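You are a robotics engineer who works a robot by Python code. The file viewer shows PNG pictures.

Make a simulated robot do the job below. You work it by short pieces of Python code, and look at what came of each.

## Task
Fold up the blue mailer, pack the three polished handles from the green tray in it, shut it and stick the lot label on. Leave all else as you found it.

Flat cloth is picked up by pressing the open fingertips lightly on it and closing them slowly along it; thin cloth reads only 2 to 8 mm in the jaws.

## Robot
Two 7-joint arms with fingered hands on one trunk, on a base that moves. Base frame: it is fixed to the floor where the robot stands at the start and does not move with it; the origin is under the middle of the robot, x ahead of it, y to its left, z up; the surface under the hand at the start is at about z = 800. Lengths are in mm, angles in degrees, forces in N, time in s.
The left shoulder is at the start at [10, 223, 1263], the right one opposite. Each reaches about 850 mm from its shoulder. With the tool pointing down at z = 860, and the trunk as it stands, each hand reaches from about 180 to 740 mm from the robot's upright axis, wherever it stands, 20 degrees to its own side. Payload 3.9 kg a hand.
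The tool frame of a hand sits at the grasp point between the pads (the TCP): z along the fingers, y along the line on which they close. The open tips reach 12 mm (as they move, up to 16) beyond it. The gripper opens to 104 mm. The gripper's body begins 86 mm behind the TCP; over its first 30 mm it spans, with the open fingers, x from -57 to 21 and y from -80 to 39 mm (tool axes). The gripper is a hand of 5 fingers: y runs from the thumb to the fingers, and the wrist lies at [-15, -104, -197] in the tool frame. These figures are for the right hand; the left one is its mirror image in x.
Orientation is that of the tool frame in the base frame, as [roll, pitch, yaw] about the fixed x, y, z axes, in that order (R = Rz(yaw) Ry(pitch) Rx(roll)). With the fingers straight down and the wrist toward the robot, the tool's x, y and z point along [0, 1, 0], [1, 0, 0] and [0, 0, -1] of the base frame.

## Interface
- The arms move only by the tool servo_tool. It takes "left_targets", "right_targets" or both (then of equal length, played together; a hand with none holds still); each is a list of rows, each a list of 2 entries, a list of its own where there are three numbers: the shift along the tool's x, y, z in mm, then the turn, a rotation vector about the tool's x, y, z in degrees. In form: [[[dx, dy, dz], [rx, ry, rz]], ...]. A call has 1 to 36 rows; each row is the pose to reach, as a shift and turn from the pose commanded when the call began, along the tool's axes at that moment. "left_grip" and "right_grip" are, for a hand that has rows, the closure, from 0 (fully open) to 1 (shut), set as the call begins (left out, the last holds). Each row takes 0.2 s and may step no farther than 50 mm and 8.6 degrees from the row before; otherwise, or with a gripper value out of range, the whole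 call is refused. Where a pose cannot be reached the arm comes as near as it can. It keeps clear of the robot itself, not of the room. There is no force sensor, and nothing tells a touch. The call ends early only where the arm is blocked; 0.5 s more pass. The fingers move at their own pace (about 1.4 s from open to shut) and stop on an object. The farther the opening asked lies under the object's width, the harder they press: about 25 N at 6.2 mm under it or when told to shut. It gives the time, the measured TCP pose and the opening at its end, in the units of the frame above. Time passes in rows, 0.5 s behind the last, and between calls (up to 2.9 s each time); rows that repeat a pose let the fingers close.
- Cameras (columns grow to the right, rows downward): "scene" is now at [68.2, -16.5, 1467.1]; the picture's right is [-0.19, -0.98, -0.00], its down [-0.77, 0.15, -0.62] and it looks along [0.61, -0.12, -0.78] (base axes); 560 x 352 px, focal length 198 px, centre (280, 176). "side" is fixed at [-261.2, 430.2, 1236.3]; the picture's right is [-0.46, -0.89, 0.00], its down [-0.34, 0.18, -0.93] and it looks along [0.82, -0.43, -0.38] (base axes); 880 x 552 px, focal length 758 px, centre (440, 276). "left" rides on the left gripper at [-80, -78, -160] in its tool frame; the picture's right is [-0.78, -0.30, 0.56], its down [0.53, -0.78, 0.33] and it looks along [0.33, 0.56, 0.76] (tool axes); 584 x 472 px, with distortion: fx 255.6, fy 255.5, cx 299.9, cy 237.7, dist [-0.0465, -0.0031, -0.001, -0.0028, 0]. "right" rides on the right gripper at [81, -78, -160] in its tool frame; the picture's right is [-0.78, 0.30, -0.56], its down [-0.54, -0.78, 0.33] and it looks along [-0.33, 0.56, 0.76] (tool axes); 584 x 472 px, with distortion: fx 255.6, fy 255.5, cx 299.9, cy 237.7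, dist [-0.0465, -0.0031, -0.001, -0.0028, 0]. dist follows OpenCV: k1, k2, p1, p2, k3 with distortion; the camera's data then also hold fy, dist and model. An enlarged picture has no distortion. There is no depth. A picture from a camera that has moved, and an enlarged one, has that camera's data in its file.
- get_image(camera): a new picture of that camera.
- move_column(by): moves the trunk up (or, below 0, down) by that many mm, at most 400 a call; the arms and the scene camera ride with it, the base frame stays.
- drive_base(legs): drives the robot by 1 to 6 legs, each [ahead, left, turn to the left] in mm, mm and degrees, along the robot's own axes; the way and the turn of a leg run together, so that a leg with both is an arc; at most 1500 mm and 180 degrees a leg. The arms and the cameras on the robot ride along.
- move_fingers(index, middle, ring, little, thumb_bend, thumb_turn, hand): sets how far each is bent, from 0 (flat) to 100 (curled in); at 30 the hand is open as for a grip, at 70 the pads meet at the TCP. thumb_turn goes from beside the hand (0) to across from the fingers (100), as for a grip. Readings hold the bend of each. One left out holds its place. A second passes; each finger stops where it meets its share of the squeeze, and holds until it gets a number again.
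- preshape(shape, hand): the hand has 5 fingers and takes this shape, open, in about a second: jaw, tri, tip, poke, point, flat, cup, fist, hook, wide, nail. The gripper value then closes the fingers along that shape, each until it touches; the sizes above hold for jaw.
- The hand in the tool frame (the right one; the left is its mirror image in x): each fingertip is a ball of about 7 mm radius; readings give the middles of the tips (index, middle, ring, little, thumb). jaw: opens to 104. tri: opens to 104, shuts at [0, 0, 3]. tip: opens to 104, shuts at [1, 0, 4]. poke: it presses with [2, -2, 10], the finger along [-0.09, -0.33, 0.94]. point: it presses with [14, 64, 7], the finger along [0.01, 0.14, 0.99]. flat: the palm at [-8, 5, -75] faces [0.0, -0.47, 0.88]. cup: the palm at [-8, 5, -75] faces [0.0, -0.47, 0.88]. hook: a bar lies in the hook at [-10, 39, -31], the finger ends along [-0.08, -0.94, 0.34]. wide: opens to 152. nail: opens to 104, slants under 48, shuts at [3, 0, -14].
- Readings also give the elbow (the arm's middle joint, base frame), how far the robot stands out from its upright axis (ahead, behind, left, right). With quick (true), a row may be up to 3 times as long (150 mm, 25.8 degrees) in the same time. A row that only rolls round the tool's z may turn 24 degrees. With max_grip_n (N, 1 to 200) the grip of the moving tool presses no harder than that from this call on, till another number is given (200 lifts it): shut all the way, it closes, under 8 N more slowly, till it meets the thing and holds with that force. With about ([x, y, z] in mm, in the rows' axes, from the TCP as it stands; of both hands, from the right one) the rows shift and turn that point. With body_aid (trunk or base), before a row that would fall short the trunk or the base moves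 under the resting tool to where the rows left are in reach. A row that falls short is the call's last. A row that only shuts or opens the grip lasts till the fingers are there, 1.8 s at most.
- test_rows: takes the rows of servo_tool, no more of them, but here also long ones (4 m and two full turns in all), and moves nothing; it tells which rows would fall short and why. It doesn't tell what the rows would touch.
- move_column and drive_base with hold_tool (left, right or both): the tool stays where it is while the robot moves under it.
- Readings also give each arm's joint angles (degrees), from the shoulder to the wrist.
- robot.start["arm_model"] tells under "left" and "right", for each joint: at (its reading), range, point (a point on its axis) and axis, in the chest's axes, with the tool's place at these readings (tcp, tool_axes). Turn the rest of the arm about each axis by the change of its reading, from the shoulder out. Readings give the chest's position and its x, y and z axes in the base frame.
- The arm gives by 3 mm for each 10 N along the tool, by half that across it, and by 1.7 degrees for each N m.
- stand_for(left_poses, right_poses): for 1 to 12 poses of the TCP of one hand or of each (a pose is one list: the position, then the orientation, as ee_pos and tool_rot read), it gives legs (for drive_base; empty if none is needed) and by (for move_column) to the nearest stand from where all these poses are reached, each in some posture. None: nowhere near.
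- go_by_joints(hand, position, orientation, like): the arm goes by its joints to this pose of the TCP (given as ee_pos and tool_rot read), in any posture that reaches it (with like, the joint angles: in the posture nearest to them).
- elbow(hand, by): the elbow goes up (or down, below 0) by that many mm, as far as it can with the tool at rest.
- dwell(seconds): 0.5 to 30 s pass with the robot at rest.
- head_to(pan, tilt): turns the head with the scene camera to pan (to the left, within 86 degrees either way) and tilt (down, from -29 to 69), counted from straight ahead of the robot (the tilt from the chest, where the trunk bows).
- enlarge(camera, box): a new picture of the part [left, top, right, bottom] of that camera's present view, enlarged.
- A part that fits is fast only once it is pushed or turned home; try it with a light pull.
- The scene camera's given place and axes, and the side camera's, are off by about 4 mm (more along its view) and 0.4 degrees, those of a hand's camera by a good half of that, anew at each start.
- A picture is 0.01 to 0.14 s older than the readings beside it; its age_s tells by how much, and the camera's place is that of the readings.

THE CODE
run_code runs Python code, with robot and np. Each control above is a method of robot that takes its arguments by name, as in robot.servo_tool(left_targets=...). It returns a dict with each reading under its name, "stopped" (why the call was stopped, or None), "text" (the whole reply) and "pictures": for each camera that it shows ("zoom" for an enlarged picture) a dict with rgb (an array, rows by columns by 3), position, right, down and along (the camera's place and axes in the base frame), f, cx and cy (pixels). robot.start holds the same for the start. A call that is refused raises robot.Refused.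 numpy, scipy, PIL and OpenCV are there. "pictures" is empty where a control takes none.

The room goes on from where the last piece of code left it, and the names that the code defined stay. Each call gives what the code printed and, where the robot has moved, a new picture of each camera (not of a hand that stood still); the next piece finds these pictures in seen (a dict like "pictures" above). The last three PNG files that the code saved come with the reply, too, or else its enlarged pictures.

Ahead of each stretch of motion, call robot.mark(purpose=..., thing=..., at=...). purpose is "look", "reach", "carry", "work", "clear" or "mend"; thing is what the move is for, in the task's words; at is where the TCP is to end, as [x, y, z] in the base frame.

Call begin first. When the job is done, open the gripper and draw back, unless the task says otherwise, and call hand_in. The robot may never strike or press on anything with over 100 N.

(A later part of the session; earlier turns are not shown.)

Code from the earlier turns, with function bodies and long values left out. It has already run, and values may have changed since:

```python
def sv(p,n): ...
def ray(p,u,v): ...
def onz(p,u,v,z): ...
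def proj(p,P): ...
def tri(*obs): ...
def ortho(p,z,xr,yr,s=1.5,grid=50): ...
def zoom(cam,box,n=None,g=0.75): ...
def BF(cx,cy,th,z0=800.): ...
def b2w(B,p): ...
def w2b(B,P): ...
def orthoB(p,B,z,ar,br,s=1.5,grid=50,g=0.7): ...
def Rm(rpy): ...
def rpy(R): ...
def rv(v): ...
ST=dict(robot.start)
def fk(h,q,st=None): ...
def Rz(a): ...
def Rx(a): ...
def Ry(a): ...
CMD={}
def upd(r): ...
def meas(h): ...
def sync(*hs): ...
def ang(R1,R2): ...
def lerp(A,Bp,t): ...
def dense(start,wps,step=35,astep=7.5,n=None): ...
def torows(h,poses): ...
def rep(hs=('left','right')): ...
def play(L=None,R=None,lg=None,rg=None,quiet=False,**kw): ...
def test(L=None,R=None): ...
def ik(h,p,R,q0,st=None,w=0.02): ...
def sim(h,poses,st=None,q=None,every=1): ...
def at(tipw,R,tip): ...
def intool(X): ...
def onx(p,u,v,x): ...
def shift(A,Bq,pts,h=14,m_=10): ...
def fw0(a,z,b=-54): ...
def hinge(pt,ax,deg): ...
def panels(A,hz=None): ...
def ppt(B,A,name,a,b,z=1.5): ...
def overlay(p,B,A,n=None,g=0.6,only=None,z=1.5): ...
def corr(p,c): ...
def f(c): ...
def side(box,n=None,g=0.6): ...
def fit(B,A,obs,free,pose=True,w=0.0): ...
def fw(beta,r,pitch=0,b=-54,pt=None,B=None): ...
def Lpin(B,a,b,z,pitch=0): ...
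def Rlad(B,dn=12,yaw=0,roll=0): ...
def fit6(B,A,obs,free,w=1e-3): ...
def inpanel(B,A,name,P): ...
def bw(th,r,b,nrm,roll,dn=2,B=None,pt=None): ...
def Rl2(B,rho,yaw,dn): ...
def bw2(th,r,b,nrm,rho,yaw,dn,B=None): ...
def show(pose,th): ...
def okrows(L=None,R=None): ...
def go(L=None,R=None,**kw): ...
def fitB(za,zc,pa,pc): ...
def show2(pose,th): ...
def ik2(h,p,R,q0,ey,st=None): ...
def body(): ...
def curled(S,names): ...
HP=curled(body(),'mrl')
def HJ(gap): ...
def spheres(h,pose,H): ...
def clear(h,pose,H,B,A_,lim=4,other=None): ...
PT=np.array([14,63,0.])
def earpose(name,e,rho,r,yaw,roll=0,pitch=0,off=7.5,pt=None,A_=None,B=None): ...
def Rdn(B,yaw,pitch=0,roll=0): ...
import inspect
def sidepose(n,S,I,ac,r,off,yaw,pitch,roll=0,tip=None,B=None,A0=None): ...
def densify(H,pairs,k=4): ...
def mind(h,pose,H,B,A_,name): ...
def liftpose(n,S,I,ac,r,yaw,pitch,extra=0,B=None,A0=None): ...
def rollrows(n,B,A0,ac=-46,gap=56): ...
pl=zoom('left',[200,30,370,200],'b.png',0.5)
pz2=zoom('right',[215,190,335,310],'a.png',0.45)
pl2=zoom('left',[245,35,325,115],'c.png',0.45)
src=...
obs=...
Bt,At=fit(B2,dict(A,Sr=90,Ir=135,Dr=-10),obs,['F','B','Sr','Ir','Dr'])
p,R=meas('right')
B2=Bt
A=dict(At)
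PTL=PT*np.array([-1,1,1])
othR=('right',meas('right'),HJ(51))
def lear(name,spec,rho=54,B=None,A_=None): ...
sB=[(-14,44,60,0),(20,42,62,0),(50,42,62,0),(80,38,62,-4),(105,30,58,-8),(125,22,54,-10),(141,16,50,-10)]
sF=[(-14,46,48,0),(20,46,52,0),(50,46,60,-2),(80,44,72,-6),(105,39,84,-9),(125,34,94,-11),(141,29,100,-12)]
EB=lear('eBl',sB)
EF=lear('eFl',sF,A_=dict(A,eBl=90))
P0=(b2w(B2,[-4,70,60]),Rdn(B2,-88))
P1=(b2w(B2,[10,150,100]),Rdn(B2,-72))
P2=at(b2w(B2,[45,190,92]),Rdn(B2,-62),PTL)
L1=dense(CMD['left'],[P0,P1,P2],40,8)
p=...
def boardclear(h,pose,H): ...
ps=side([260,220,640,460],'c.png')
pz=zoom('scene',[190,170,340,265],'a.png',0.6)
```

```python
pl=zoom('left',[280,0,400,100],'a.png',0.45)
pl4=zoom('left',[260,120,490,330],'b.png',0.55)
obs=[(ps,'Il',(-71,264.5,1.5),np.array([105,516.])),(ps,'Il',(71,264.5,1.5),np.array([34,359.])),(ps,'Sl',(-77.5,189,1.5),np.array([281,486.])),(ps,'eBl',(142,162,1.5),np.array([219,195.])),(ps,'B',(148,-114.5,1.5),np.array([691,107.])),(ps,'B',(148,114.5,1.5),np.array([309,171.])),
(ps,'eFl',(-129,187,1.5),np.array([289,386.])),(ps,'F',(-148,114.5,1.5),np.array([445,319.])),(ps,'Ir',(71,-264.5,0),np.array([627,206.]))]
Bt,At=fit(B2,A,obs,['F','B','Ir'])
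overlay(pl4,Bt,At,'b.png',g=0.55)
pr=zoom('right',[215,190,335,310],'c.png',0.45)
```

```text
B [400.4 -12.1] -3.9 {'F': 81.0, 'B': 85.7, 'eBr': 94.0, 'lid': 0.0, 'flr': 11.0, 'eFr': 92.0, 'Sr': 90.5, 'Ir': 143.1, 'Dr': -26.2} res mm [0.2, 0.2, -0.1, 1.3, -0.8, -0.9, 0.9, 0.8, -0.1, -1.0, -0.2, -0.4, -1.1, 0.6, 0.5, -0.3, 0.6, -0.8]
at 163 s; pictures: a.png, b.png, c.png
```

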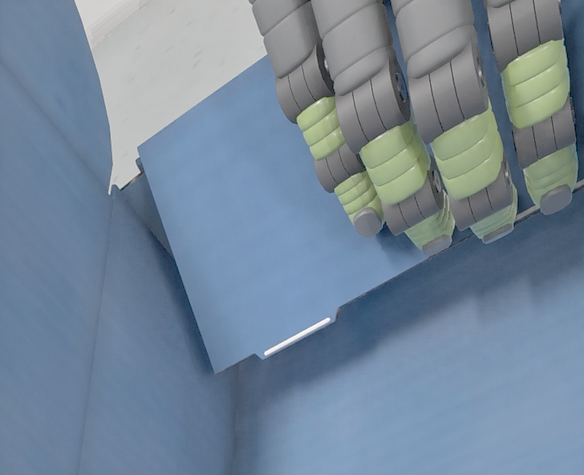

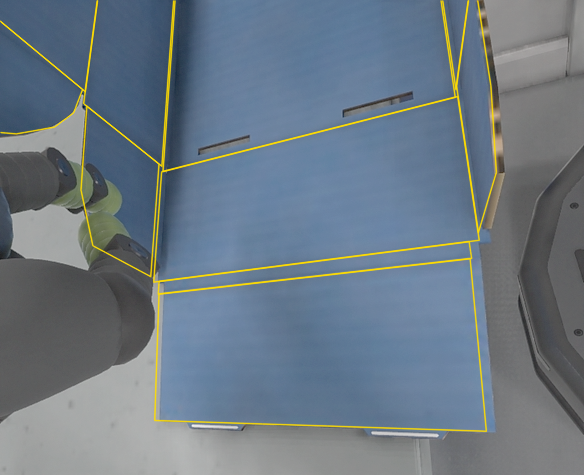

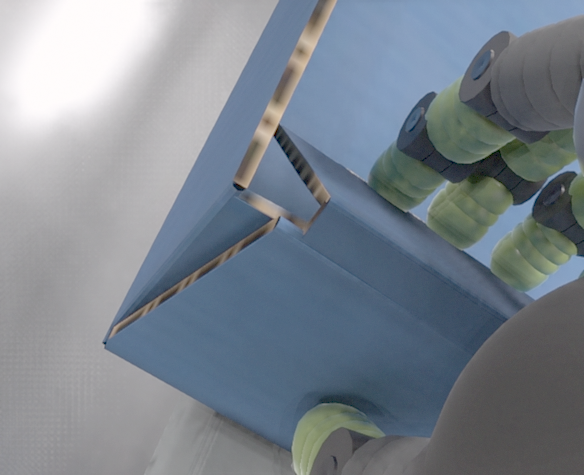

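```python
B2=BF(399.5,-11.7,-4.1); A.update(F=82,B=83.5,Ir=141)
othR=('right',meas('right'),HJ(51))
sB2=[(-22,46,56,0)]+sB[1:]
EB=lear('eBl',sB2)
def tipP(a,b,z,yaw,roll=0,pitch=0): return at(b2w(B2,[a,b,z]),Rdn(B2,yaw,pitch,roll),PTL)
appr=[tipP(98,186,86,-57),tipP(113,172,62,-56),EB[0][0]]
La=dense(CMD['left'],appr,30,8)
for p in La: print(w2b(B2,p[0]+p[1]@PTL).round(0),clear('left',p,HP,B2,A,6,othR),boardclear('left',p,HP))
Lf=dense(EB[0][0],[p for p,_ in EB[1:]],17,6)
print(len(Lf))
back=[EB[5][0],EB[4][0],earpose('eBl',78,54,44,-62,4,pt=PTL)[0]]
Lb=dense(Lf[-1],back,24,8)
sim('left',La+Lf+Lb,every=4)
robot.mark(purpose='work',thing='left back ear of the blue mailer',at=Lf[-1][0].tolist())
r=go(L=La+Lf+[Lf[-1]]+Lb); rep(['right'])
ps=side([260,220,640,460],'c.png')
pz=zoom('scene',[190,170,340,265],'a.png',0.6); overlay(pz,B2,dict(A,eBl=90),'a.png')
```

```text
[ 74. 189.  89.] [] (41, 'lD')
[ 99. 185.  84.] [] (34, 'lT')
[111. 174.  65.] [] (37, 'pb0')
[111. 161.  45.] [] (39, 'pc0')
10
0 tcp [472. 234. 889.] q [  91.   49. -124.  100.  104.  -22.  -28.] e 0.0 0.0 elb [ 269.  521. 1253.] wr [ 439.  334. 1086.]
4 tcp [488. 208. 845.] q [  85.   42. -124.   92.  103.  -17.  -26.] e 0.0 0.0 elb [ 296.  489. 1228.] wr [ 453.  308. 1042.]
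8 tcp [434. 192. 847.] q [  82.   46. -121.  105.   69.  -19.    2.] e 0.0 0.0 elb [ 277.  508. 1218.] wr [ 398.  291. 1045.]
12 tcp [414. 137. 832.] q [  62.   42. -102.  112.   27.  -42.   34.] e 0.0 0.0 elb [ 267.  488. 1137.] wr [ 342.  215. 1029.]
16 tcp [427. 184. 853.] q [  78.   48. -115.  108.   59.  -24.    8.] e 0.0 0.0 elb [ 269.  514. 1204.] wr [ 386.  280. 1051.]
left pos [425.9 185.  854.9] rpy [180.   -4.3  24.2] err [-1.4  0.8  2.3] aerr 0.4 gap 96.0 
   q [77.6, 48.4, -115.3, 109.0, 57.1, -24.5, 9.9] elbow [271.2, 514.3, 1205.4] 
   bend [29.0, 100.0, 100.0, 100.0, 99.0, 87.0] tips [[-13.8, 62.4, -1.0], [10.1, -6.2, -58.3], [24.7, -9.7, -63.1], [36.3, -9.5, -66.7], [-17.7, 30.9, -27.0]]
right pos [ 352.3 -117.2  832.5] rpy [178.8   0.5 175.9] err [0.4 3.9 6.5] aerr 1.3 gap 50.6 
   q [2.7, 31.5, -14.2, 109.5, 65.7, -83.5, -62.1] elbow [79.6, -330.8, 982.0] 
   bend [42.0, 42.0, 44.0, 47.0, 63.0, 100.0] tips [[5.7, 44.1, 3.6], [-10.3, 44.2, 3.2], [-28.1, 41.8, -0.1], [-42.9, 39.9, -11.7], [0.3, -16.3, 1.4]]
at 168 s; pictures: scene, left, side, c.png, a.png
```

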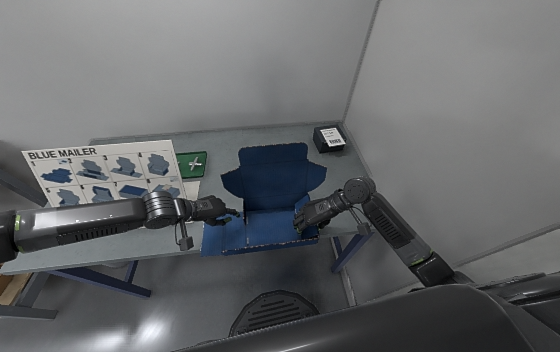

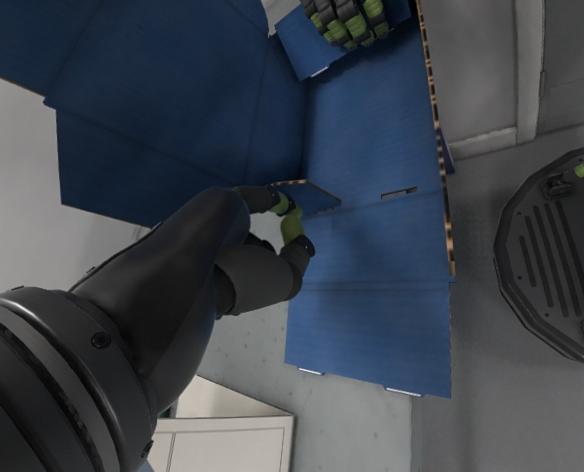

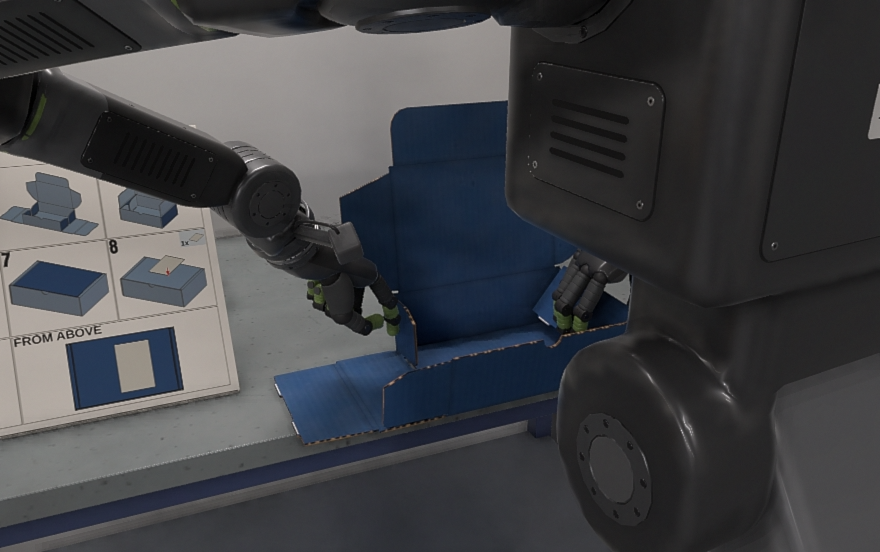

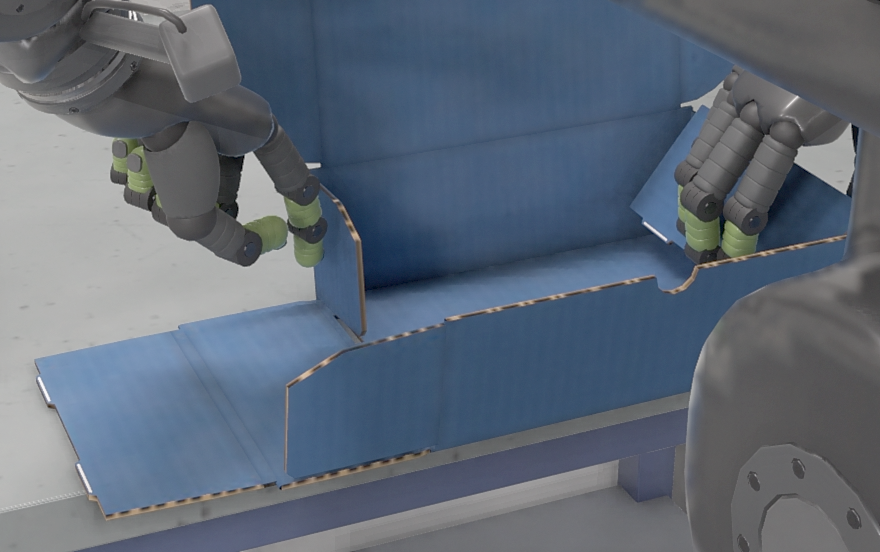

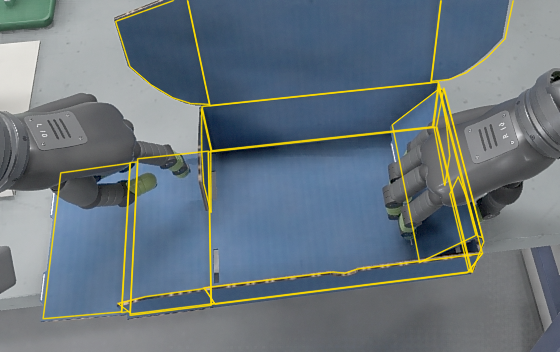

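```python
A['eBl']=89
sF2=[(-18,46,48,0)]+sF[1:]
EF=lear('eFl',sF2)
appr=[tipP(-10,175,78,-57,2),tipP(-70,194,86,-52),tipP(-104,190,80,-50),EF[0][0]]
La=dense(CMD['left'],appr,36,8)
for p in La: print(w2b(B2,p[0]+p[1]@PTL).round(0),clear('left',p,HP,B2,A,6,othR))
Lf=dense(EF[0][0],[p for p,_ in EF[1:]],17,7.5)
for p,A_ in EF: print(A_['eFl'],clear('left',p,HP,B2,A_,5,othR))
back=[EF[5][0],EF[4][0],earpose('eFl',80,54,52,-76,5,pt=PTL)[0]]
Lb=dense(Lf[-1],back,24,8)
sim('left',La+Lf+Lb,every=4)
robot.mark(purpose='work',thing='left front ear of the blue mailer',at=Lf[-1][0].tolist())
r=go(L=La+Lf+[Lf[-1]]+Lb); rep(['right'])
ps=side([260,220,640,460],'c.png')
pz=zoom('scene',[190,170,340,265],'a.png',0.6); overlay(pz,B2,dict(A,eFl=90),'a.png')
```

```text
[  8. 157.  66.] []
[-16. 177.  79.] []
[-48. 187.  83.] []
[-80. 193.  84.] []
[-105.  184.   72.] []
[-109.  163.   44.] []
-18 [(-2, 'iD', 'eFl'), (0, 'iT', 'eFl')]
20 [(0, 'iD', 'eFl'), (0, 'iT', 'eFl')]
50 [(0, 'iT', 'eFl'), (1, 'iD', 'eFl')]
80 [(0, 'iT', 'eFl'), (1, 'iD', 'eFl')]
105 [(0, 'iT', 'eFl'), (2, 'iD', 'eFl')]
125 [(0, 'iT', 'eFl'), (2, 'iD', 'eFl')]
141 [(0, 'iT', 'eFl'), (1, 'iD', 'eFl')]
0 tcp [403. 207. 867.] q [  78.   54. -115.  114.   56.  -26.   12.] e 0.0 0.0 elb [ 243.  540. 1212.] wr [ 361.  303. 1065.]
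4 tcp [282. 238. 872.] q [  63.   72. -110.  136.   25.  -34.   36.] e 0.0 0.0 elb [ 146.  590. 1201.] wr [ 232.  331. 1069.]
8 tcp [323. 219. 850.] q [  67.   63. -113.  126.   32.  -30.   31.] e 0.0 0.0 elb [ 193.  568. 1191.] wr [ 279.  315. 1047.]
12 tcp [378. 185. 854.] q [  85.   48. -127.  115.   53.  -19.    7.] e 0.0 0.0 elb [ 271.  518. 1230.] wr [ 348.  286. 1052.]
16 tcp [394. 127. 840.] q [  97.   23. -147.  104.   18.    5.   38.] e 0.0 0.0 elb [ 347.  405. 1282.] wr [ 394.  235. 1036.]
20 tcp [379. 188. 862.] q [ 100.   38. -147.  114.   28.   -5.   42.] e 0.0 0.0 elb [ 306.  478. 1292.] wr [ 359.  291. 1060.]
left pos [377.  189.6 863.8] rpy [179.8  -5.1  10. ] err [-2.3  1.4  1.7] aerr 0.2 gap 96.0 
   q [83.6, 51.3, -122.8, 115.5, 70.3, -21.1, -12.2] elbow [259.5, 526.2, 1225.0] 
   bend [29.0, 100.0, 100.0, 100.0, 99.0, 87.0] tips [[-14.3, 61.7, 0.0], [10.1, -6.2, -58.3], [24.7, -9.7, -63.1], [36.3, -9.5, -66.7], [-17.7, 30.9, -27.0]]
right pos [ 353. -119.  831.] rpy [179.2   0.2 175.7] err [1.1 2.1 5. ] aerr 0.8 gap 49.5 
   q [2.8, 31.5, -14.2, 109.6, 65.3, -83.8, -61.7] elbow [76.4, -329.4, 977.2] 
   bend [42.0, 42.0, 44.0, 47.0, 63.0, 100.0] tips [[5.9, 43.5, 3.3], [-10.5, 44.2, 3.8], [-27.8, 41.3, 0.4], [-42.9, 39.9, -11.7], [0.3, -16.3, 1.4]]
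at 173 s; pictures: scene, left, side, c.png, a.png
```

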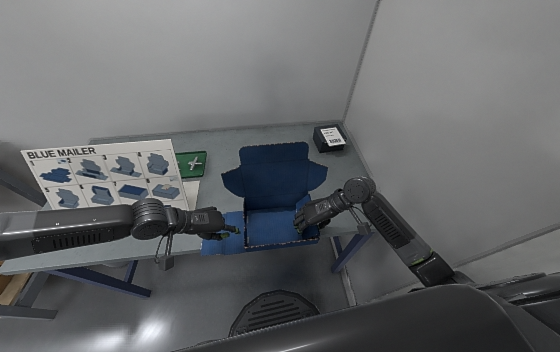

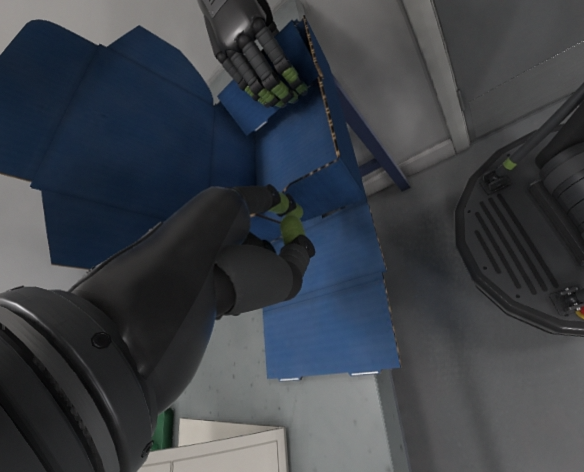

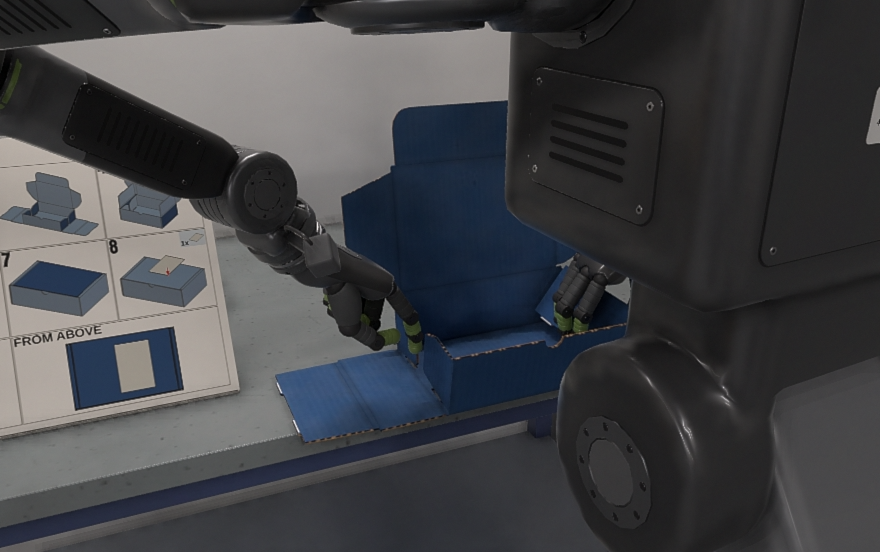

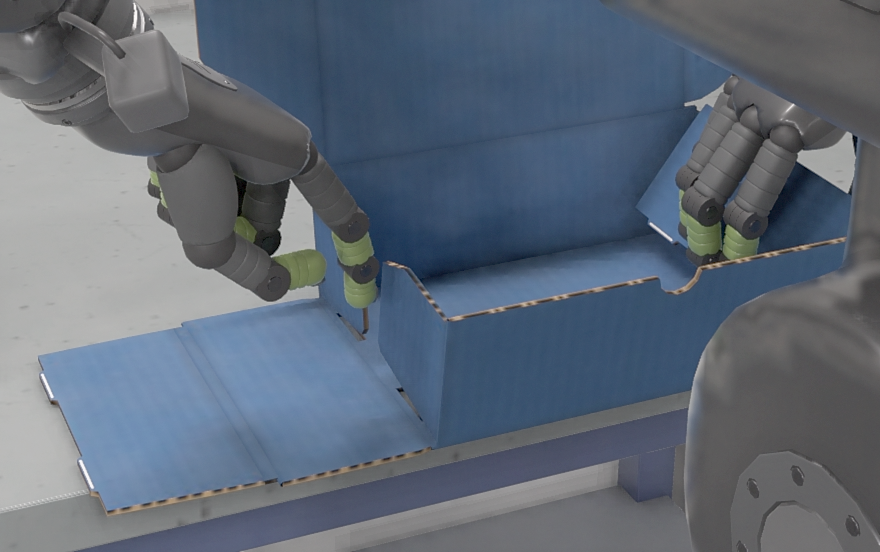

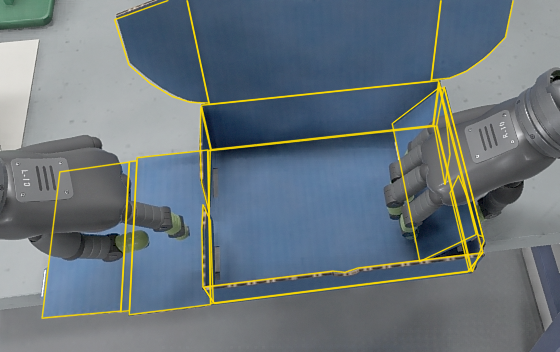

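```python
pr=zoom('right',[215,190,335,310],'a.png',0.45)
pl=zoom('left',[200,0,400,240],'b.png',0.5)
ps=side([360,270,640,430],'c.png')
```

```text
at 173 s; pictures: a.png, b.png, c.png
```

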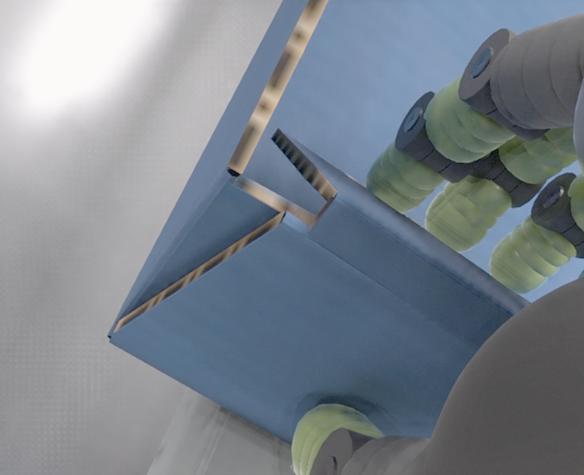

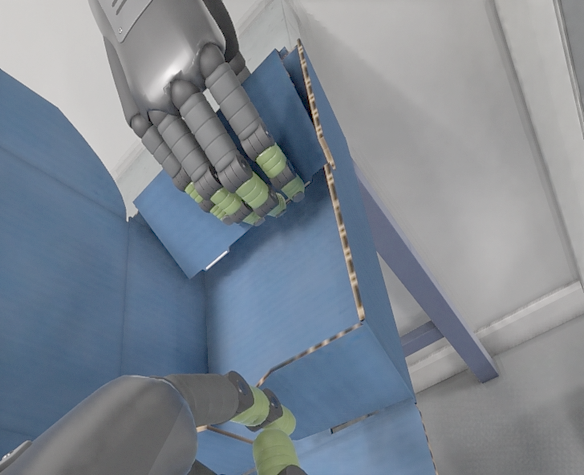

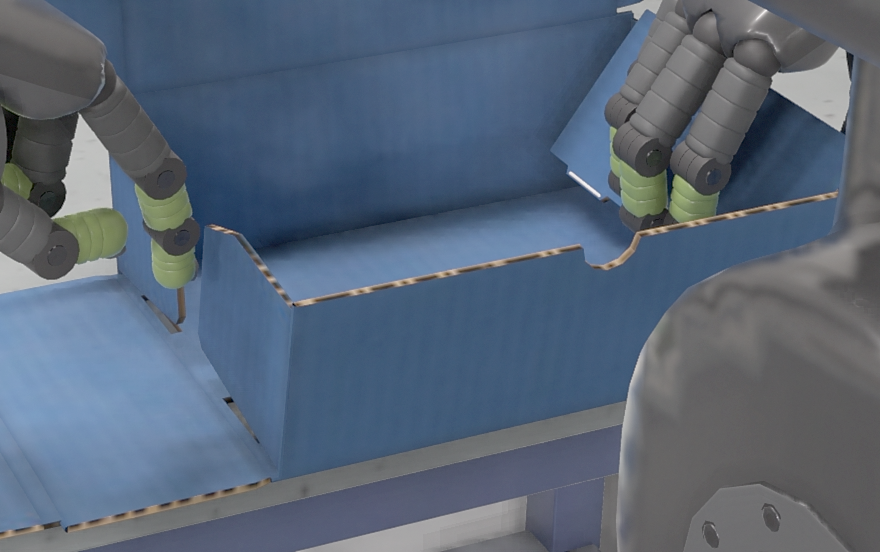

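```python
pz=zoom('scene',[225,195,285,255],'a.png',0.55)
obs=[(ps,'F',(-148,114.5,1.5),np.array([296,303.])),(ps,'eFl',(-142,162,1.5),np.array([238,234.])),(ps,'eFl',(-129,187,1.5),np.array([209,227.])),(ps,'Sl',(-77.5,118,1.5),np.array([271,482.])),(ps,'Sl',(-77.5,189,1.5),np.array([66,528.])),(ps,'B',(148,-114.5,1.5),np.array([631,13.])),(ps,'Ir',(71,-264.5,0),np.array([552,152.])),
(pl,'F',(-148,114.5,1.5),np.array([362,320.])),(pl,'eFl',(-142,162,1.5),np.array([273,369.])),(pl,'eFl',(-129,187,1.5),np.array([258,388.])),(pl,'F',(-148,-114.5,1.5),np.array([299,41.])),(pl,'Sl',(-77.5,118,1.5),np.array([415,403.])),(pl,'B',(148,-114.5,1.5),np.array([129,219.])),(pl,'Ir',(71,-264.5,0),np.array([191,277.])),(pl,'eBl',(142,162,1.5),np.array([203,428.])),
(pr,'F',(-148,-114.5,1.5),np.array([234,172.])),(pr,'Sr',(-77.5,-189,0),np.array([285,213.])),(pr,'Tr',(-74,-189,0),np.array([310,229.])),(pr,'Tr',(-74,-196.5,0),np.array([337,197.])),(pr,'Ir',(-71,-264.5,0),np.array([278,129.])),(pr,'Sr',(-77.5,-118,0),np.array([110,339.]))]
Bt,At=fit(B2,dict(A,eFl=90),obs,['F','B','eFl','eBl','Ir','Dr','Sr'])
overlay(pz,Bt,At,'a.png'); overlay(pl,Bt,At,'b.png'); overlay(ps,Bt,At,'c.png')
```

```text
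B [395.7  -8.7] -3.48 {'F': 82.2, 'B': 90.3, 'eBr': 94.0, 'lid': 0.0, 'flr': 11.0, 'eFr': 92.0, 'Sr': 90.6, 'Ir': 146.2, 'Dr': -50.3, 'eBl': 95.0, 'eFl': 95.4} res mm [-2.0, 1.8, 0.2, 2.2, 1.7, 1.7, -1.5, 2.9, -1.2, 4.2, -0.1, 2.9, -1.3, -0.1, 2.5, -2.7, 0.6, -2.3, -6.0, 3.2, -2.2, -1.6, 4.5, -1.0, 5.0, -7.9, -2.1, 0.4, -8.9, 1.0, 3.1, -1.7, 2.0, 1.3, 1.8, 0.4, 2.5, 0.3, -0.1, 2.3, 1.0, 0.4]
at 173 s; pictures: a.png, b.png, c.png
```

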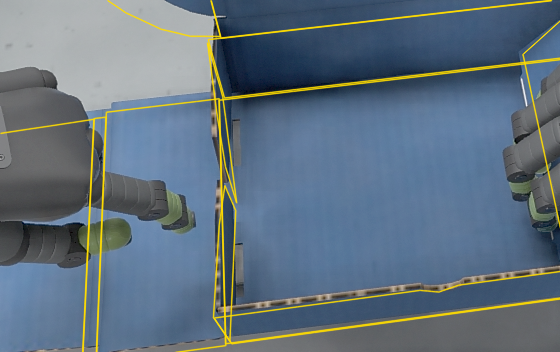

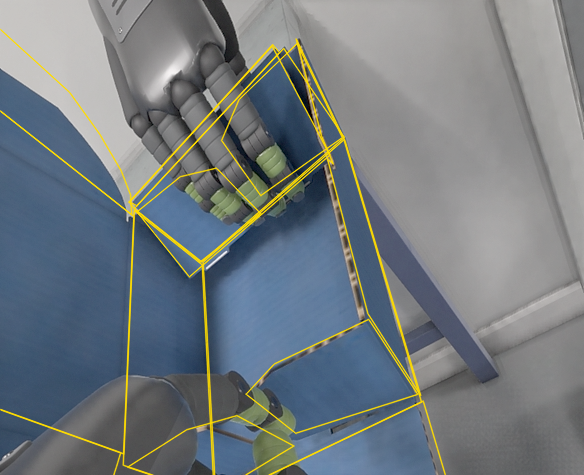

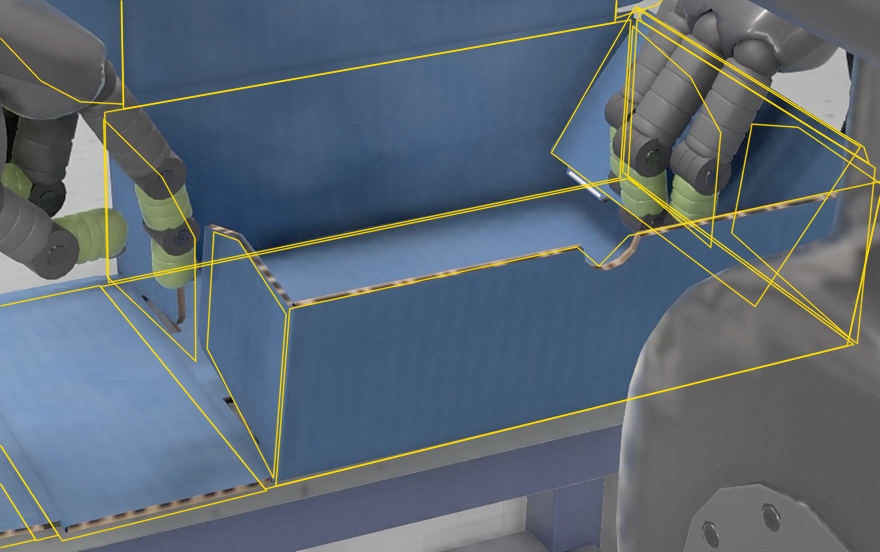

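```python
ps2=side([260,250,640,460],'b.png')
pz=zoom('scene',[195,195,325,262],'a.png',0.55)
p,R=meas('left'); tw=p+R@np.array(ST['left_fingertips'][0]); th=p+R@np.array(ST['left_fingertips'][4])
for nm,pic in(('ps',ps),('pl',pl),('pz',pz)): print(nm,proj(pic,tw).round(0),proj(pic,th).round(0))
print(w2b(B2,tw))
```

```text
ps [166. 272.] [ 97. 232.]
pl [281. 422.] [271. 446.]
pz [184. 196.] [137. 204.]
[-35.63672982 135.86083127  62.7433321 ]
at 173 s; pictures: b.png, a.png
```

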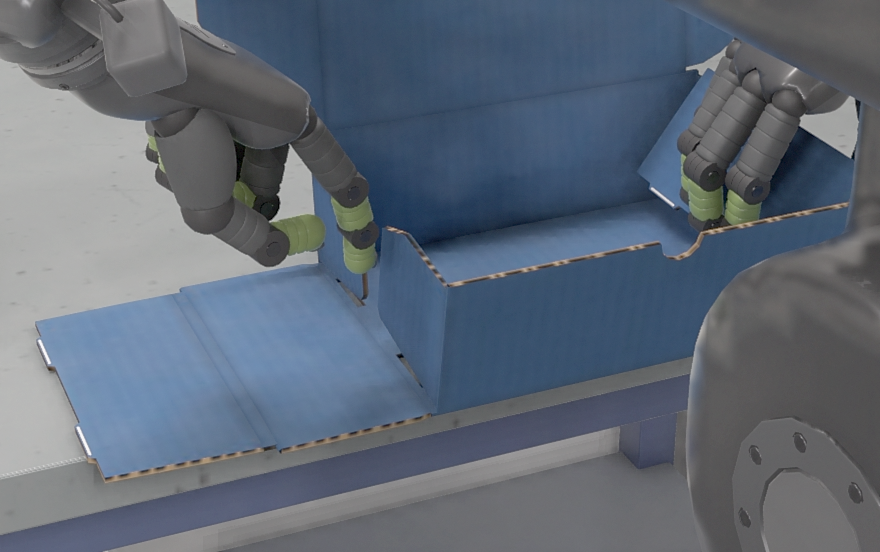

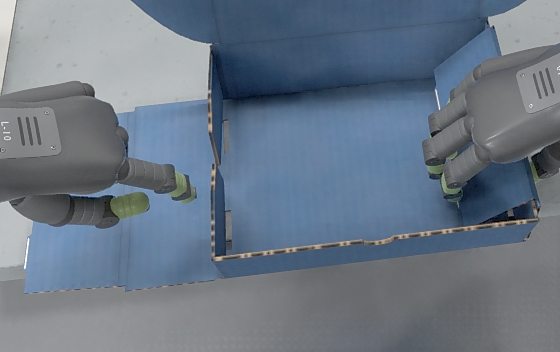

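```python
obs=[(ps,'F',(-148,114.5,1.5),np.array([296,303.])),(ps,'eFl',(-142,162,1.5),np.array([238,234.])),(ps,'eFl',(-129,187,1.5),np.array([209,227.])),(ps,'Sl',(-77.5,118,1.5),np.array([271,482.])),(ps,'Sl',(-77.5,189,1.5),np.array([66,528.])),(ps,'B',(148,-114.5,1.5),np.array([631,13.])),
(ps2,'Il',(-71,264.5,1.5),np.array([106,479.])),(ps2,'Il',(71,264.5,1.5),np.array([36,323.])),(ps2,'Sl',(77.5,189,1.5),np.array([181,288.])),(ps2,'Sl',(77.5,118,1.5),np.array([316,264.])),(ps2,'eBl',(79.5,187,1.5),np.array([366,297.])),
(pz,'F',(-148,114.5,1.5),np.array([213,259.])),(pz,'F',(-148,-114.5,1.5),np.array([538,219.])),(pz,'B',(148,114.5,1.5),np.array([211,44.])),(pz,'eBl',(142,162,1.5),np.array([210,128.])),(pz,'eBl',(129,187,1.5),np.array([218,164.])),(pz,'eFl',(-142,162,1.5),np.array([213,182.])),(pz,'Il',(-71,264.5,1.5),np.array([24,292.])),(pz,'Sl',(-77.5,189,1.5),np.array([125,290.]))]
Bt,At=fit(B2,dict(A,eFl=90),obs,['F','B','eFl','eBl'])
overlay(pz,Bt,At,'a.png'); overlay(pl,Bt,At,'b.png'); overlay(ps,Bt,At,'c.png')
```

```text
B [399.  -12.8] -4.3 {'F': 82.5, 'B': 91.5, 'eBr': 94.0, 'lid': 0.0, 'flr': 11.0, 'eFr': 92.0, 'Sr': 90.5, 'Ir': 141.0, 'Dr': -26.2, 'eBl': 90.2, 'eFl': 92.6} res mm [-1.9, -1.1, -1.1, -0.2, -0.3, -0.4, -1.1, -0.4, -0.7, 0.3, 4.1, 2.1, -1.1, 1.6, -1.3, 1.7, -1.0, 1.7, -2.8, 0.8, 1.0, 14.5, 0.7, -1.6, 0.4, -0.8, 0.8, 10.3, 2.5, -11.2, -1.7, -10.5, 1.7, 5.8, 2.0, 1.0, 2.1, -0.4]
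at 173 s; pictures: a.png, b.png, c.png
```

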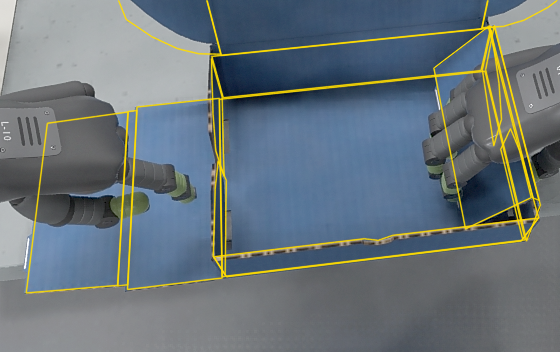

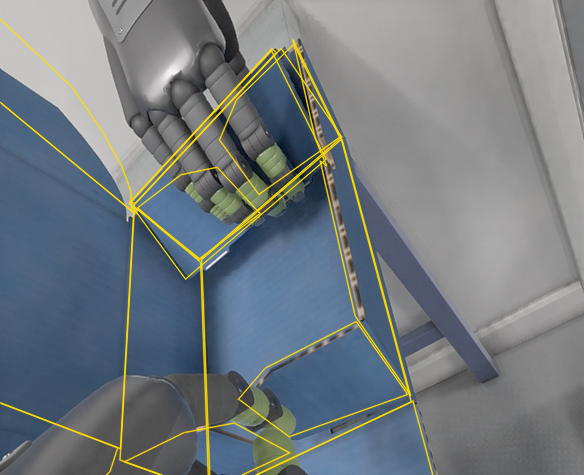

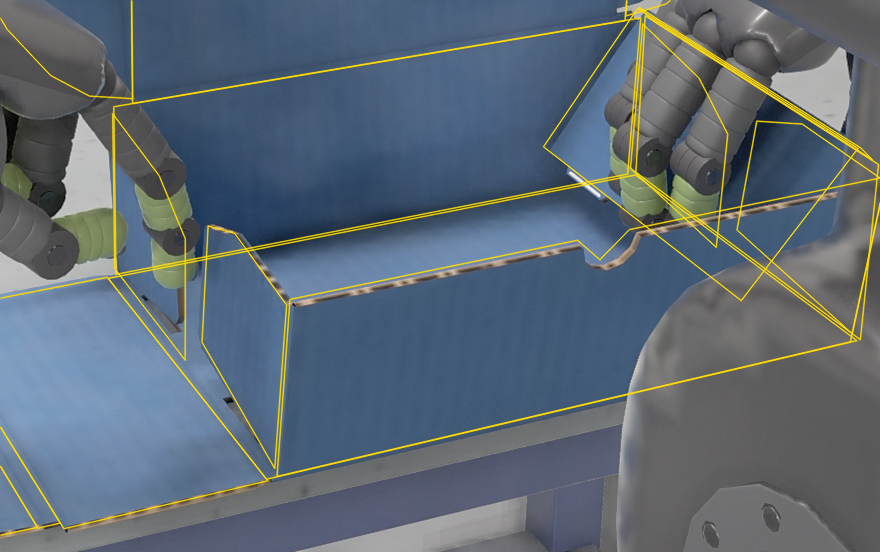

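```python
obs[14]=(pz,'eBl',(129,187,1.5),np.array([210,130.])); obs[15]=(pz,'eBl',(79.5,187,1.5),np.array([219,163.])); obs.pop(16)
Bt,At=fit(B2,dict(A,eFl=90),obs,['F','B','eFl','eBl'])
overlay(pz,Bt,At,'a.png'); overlay(pl,Bt,At,'b.png'); overlay(ps,Bt,At,'c.png')
for nm,s in(('eFl',-1),('eBl',1)):
    for rho in(0,40,47.5,60,72.5):
        h=np.interp(rho,[0,47.5,72.5],[145.5,142,129]); print(nm,rho,w2b(Bt,ppt(Bt,At,nm,s*h,114.5+rho)).round(1))
```

```text
B [397.4 -13.2] -4.78 {'F': 82.5, 'B': 79.5, 'eBr': 94.0, 'lid': 0.0, 'flr': 11.0, 'eFr': 92.0, 'Sr': 90.5, 'Ir': 141.0, 'Dr': -26.2, 'eBl': 88.4, 'eFl': 92.6} res mm [-1.8, -0.8, -0.6, 0.0, 0.4, -0.2, -1.0, -0.1, -0.8, 0.2, -1.5, -1.2, -1.3, 1.2, -0.3, 1.2, 0.2, 1.4, -1.5, 0.8, -1.2, 0.9, 0.5, -1.0, 0.9, 1.9, 2.2, -1.5, 0.9, -0.8, 0.5, 3.4, 2.0, 0.1, 2.0, -0.4]
eFl 0 [-85.5 115.2  70.6]
eFl 40 [-45.5 113.4  72.9]
eFl 47.5 [-38.  113.   73.3]
eFl 60 [-24.8 112.5  68.5]
eFl 72.5 [-11.5 111.9  63.7]
eBl 0 [ 89.1 115.2  70. ]
eBl 40 [ 49.2 116.3  74.4]
eBl 47.5 [ 41.7 116.5  75.2]
eBl 60 [ 28.3 116.8  71.1]
eBl 72.5 [ 14.8 117.2  67. ]
at 173 s; pictures: a.png, b.png, c.png
```

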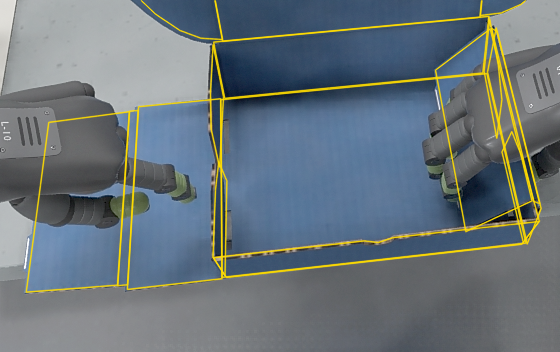

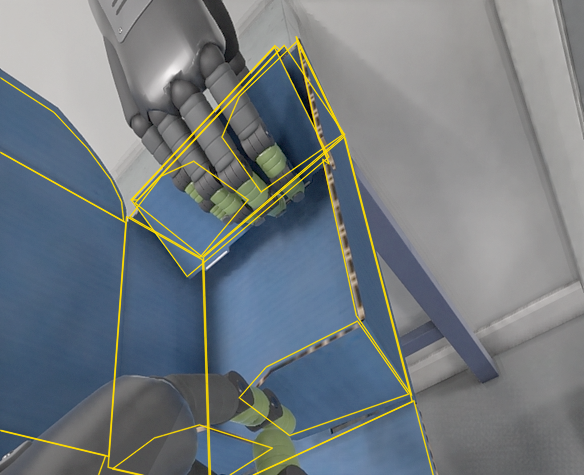

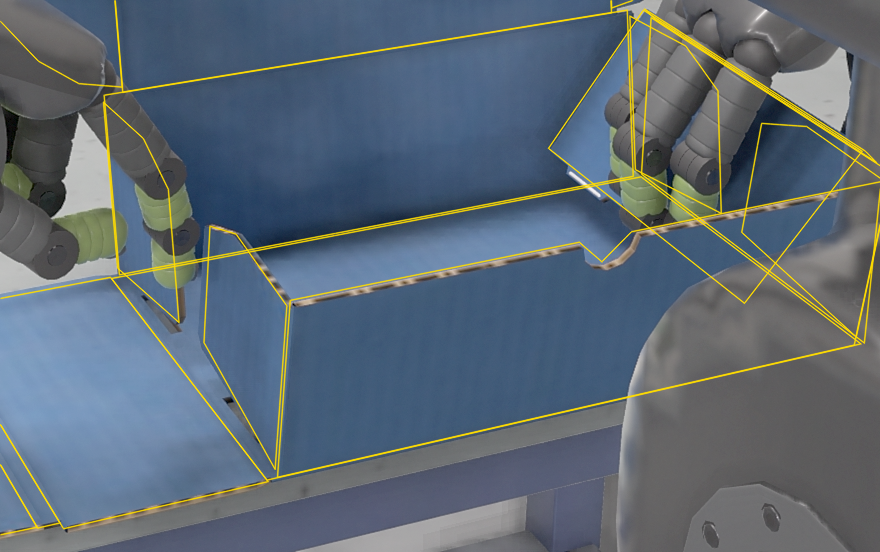

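```python
B2=Bt; A=dict(At); A.update(F=82,B=80,Ir=144,Dr=-29)
def eartop(name,wall,dz,yaw=-76,rho=42,db=0,da=0,A_=None,B=None):
    B=B or B2; A_=dict(A_ or A); s=1 if name[1]=='B' else -1; A_[name[1]]=wall
    c=w2b(B,ppt(B,A_,name,s*np.interp(rho,[0,47.5,72.5],[145.5,142,129]),114.5+rho))
    return at(b2w(B,c+[da,db,7.5+dz]),Rdn(B,yaw),PTL)
h0=eartop('eFl',82,2)
La=dense(CMD['left'],[tipP(-41,132,86,-76,2),tipP(-43,120,87,-76),h0],16,8)
for p in La: print(w2b(B2,p[0]+p[1]@PTL).round(0),clear('left',p,HP,B2,A,6))
robot.mark(purpose='reach',thing='front wall of the blue mailer (by its left ear)',at=h0[0].tolist())
r=go(L=La)
pz=zoom('scene',[228,212,268,252],'a.png',0.55)
ps=side([380,280,500,380],'c.png')
pl=zoom('left',[235,150,335,250],'b.png',0.5)
```

```text
[-37. 133.  76.] []
[-42. 127.  86.] []
[-44. 113.  83.] [(2, 'iT', 'eFl')]
left pos [366.  168.7 884. ] rpy [ 1.797e+02 -1.000e-01  9.200e+00] err [-0.6  0.9  1.2] aerr 0.3 gap 96.0 
   q [86.9, 48.8, -122.8, 116.8, 80.5, -23.5, -14.7] elbow [273.5, 516.1, 1238.6] 
   bend [29.0, 100.0, 100.0, 100.0, 99.0, 87.0] tips [[-14.3, 61.7, 0.0], [10.1, -6.2, -58.3], [24.7, -9.7, -63.1], [36.3, -9.5, -66.7], [-17.7, 30.9, -27.0]]
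at 174 s; pictures: scene, left, side, a.png, c.png, b.png
```

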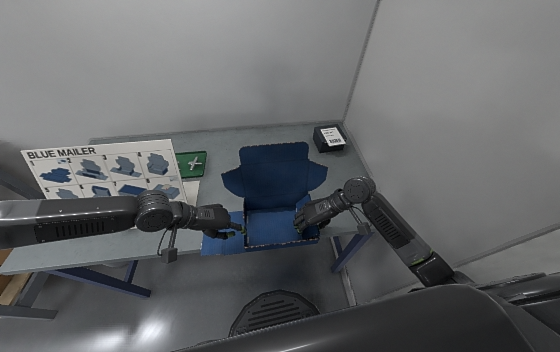

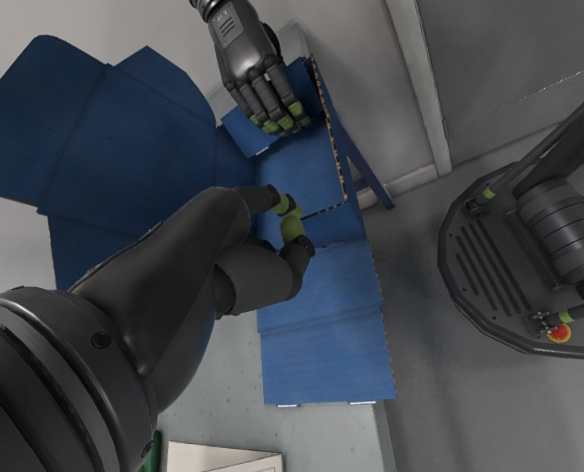

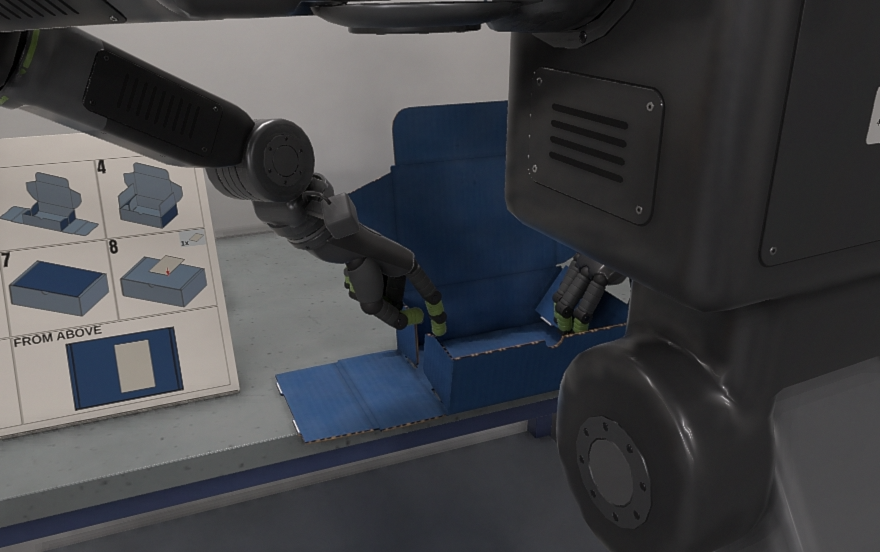

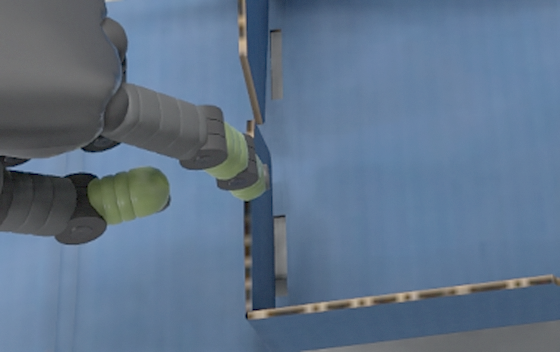

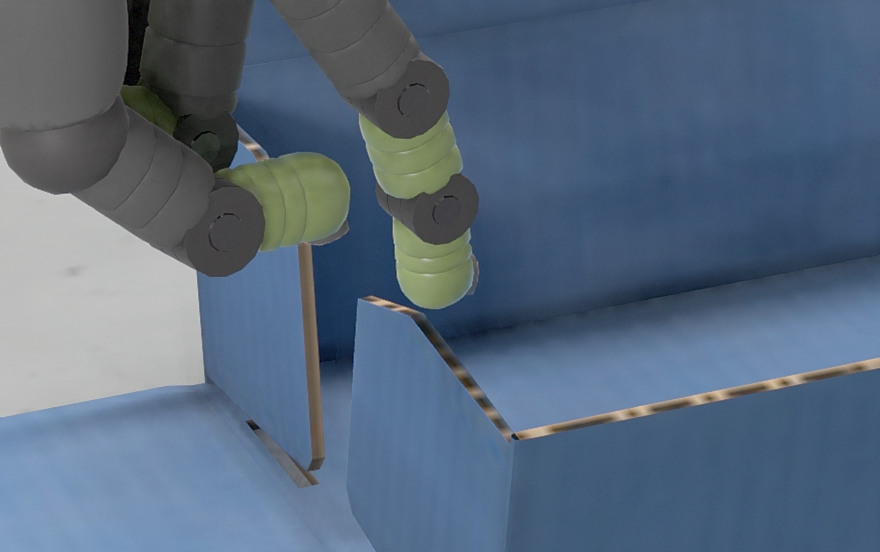

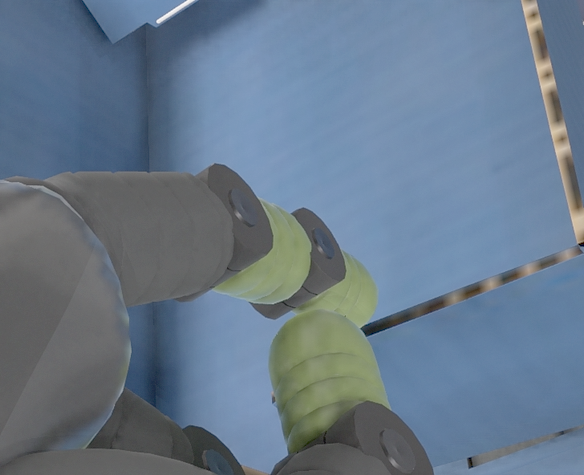

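```python
Lp=[eartop('eFl',82,-3),eartop('eFl',82,-6),eartop('eFl',84,-7.5),eartop('eFl',87,-8),eartop('eFl',90,-8),eartop('eFl',92,-8),eartop('eFl',92,-8)]
def pinchpose(n,fb,fz,pitch,gap,ac=-44,B=None):
    sb=1 if n=='l' else -1
    return at(b2w(B or B2,[ac,sb*fb,fz]),Rdn(B or B2,-sb*90,pitch),(-sb*6,gap/2+7.5,4))
print(w2b(B2,meas('right')[0]+meas('right')[1]@np.array(ST['right_fingertips'][0])))
Re=[pinchpose('r',62,38,4,60,ac=-46),pinchpose('r',63,48,10,54,ac=-46),pinchpose('r',64.5,59,17,52,ac=-46),pinchpose('r',66.4,67,22,52,ac=-46)]
for p in Re: print(w2b(B2,p[0]).round(1),w2b(B2,p[0]+p[1]@[0,-33.5,3]).round(1))
sim('right',Re,every=3)
robot.mark(purpose='work',thing='front wall of the blue mailer, upright',at=Lp[-1][0].tolist())
r=go(L=Lp,R=Re,rg=0.5)
pr=zoom('right',[200,170,340,310],'a.png',0.45)
ps=side([360,260,640,430],'c.png')
pz=zoom('scene',[225,195,335,262],'b.png',0.55)
```

```text
[-41.67038953 -65.59847908  28.18709807]
[-40.  -99.7  39.4] [ -40.  -132.9   34. ]
[-40.  -97.7  45.9] [ -40.  -130.1   37.2]
[-40.  -97.7  53. ] [ -40.  -128.9   40.4]
[-40.  -99.   58.2] [ -40.  -128.9   42.8]
0 tcp [ 349. -109.  839.] q [  2.  31. -13. 110.  68. -83. -62.] e 0.0 0.0 elb [  72. -327.  980.] wr [ 354. -228. 1029.]
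3 tcp [ 349. -109.  858.] q [ -3.  29.  -3. 105.  86. -82. -75.] e 0.0 0.0 elb [  51. -320.  975.] wr [ 350. -280. 1002.]
left pos [377.4 168.  867.6] rpy [ 1.798e+02 -1.000e-01  9.200e+00] err [-1.   1.2  1.5] aerr 0.2 gap 96.0 
   q [84.8, 47.1, -122.7, 112.7, 83.6, -21.9, -19.1] elbow [280.1, 507.0, 1227.5] 
   bend [29.0, 100.0, 100.0, 100.0, 99.0, 87.0] tips [[-14.3, 61.7, 0.0], [10.1, -6.2, -58.3], [24.7, -9.7, -63.1], [36.3, -9.5, -66.7], [-17.7, 30.9, -27.0]]
right pos [ 349.8 -108.3  858.9] rpy [157.9   0.3 175.1] err [0.5 0.2 0.7] aerr 0.3 gap 46.5 
   q [-2.9, 30.0, -3.8, 105.3, 86.6, -80.9, -74.7] elbow [53.0, -327.8, 976.1] 
   bend [45.0, 45.0, 49.0, 49.0, 62.0, 100.0] tips [[6.1, 39.8, 4.0], [-10.9, 39.6, 4.1], [-27.8, 34.8, -0.4], [-41.4, 37.4, -12.1], [0.0, -17.7, 2.3]]
at 177 s; pictures: scene, right, left, side, a.png, c.png, b.png
```

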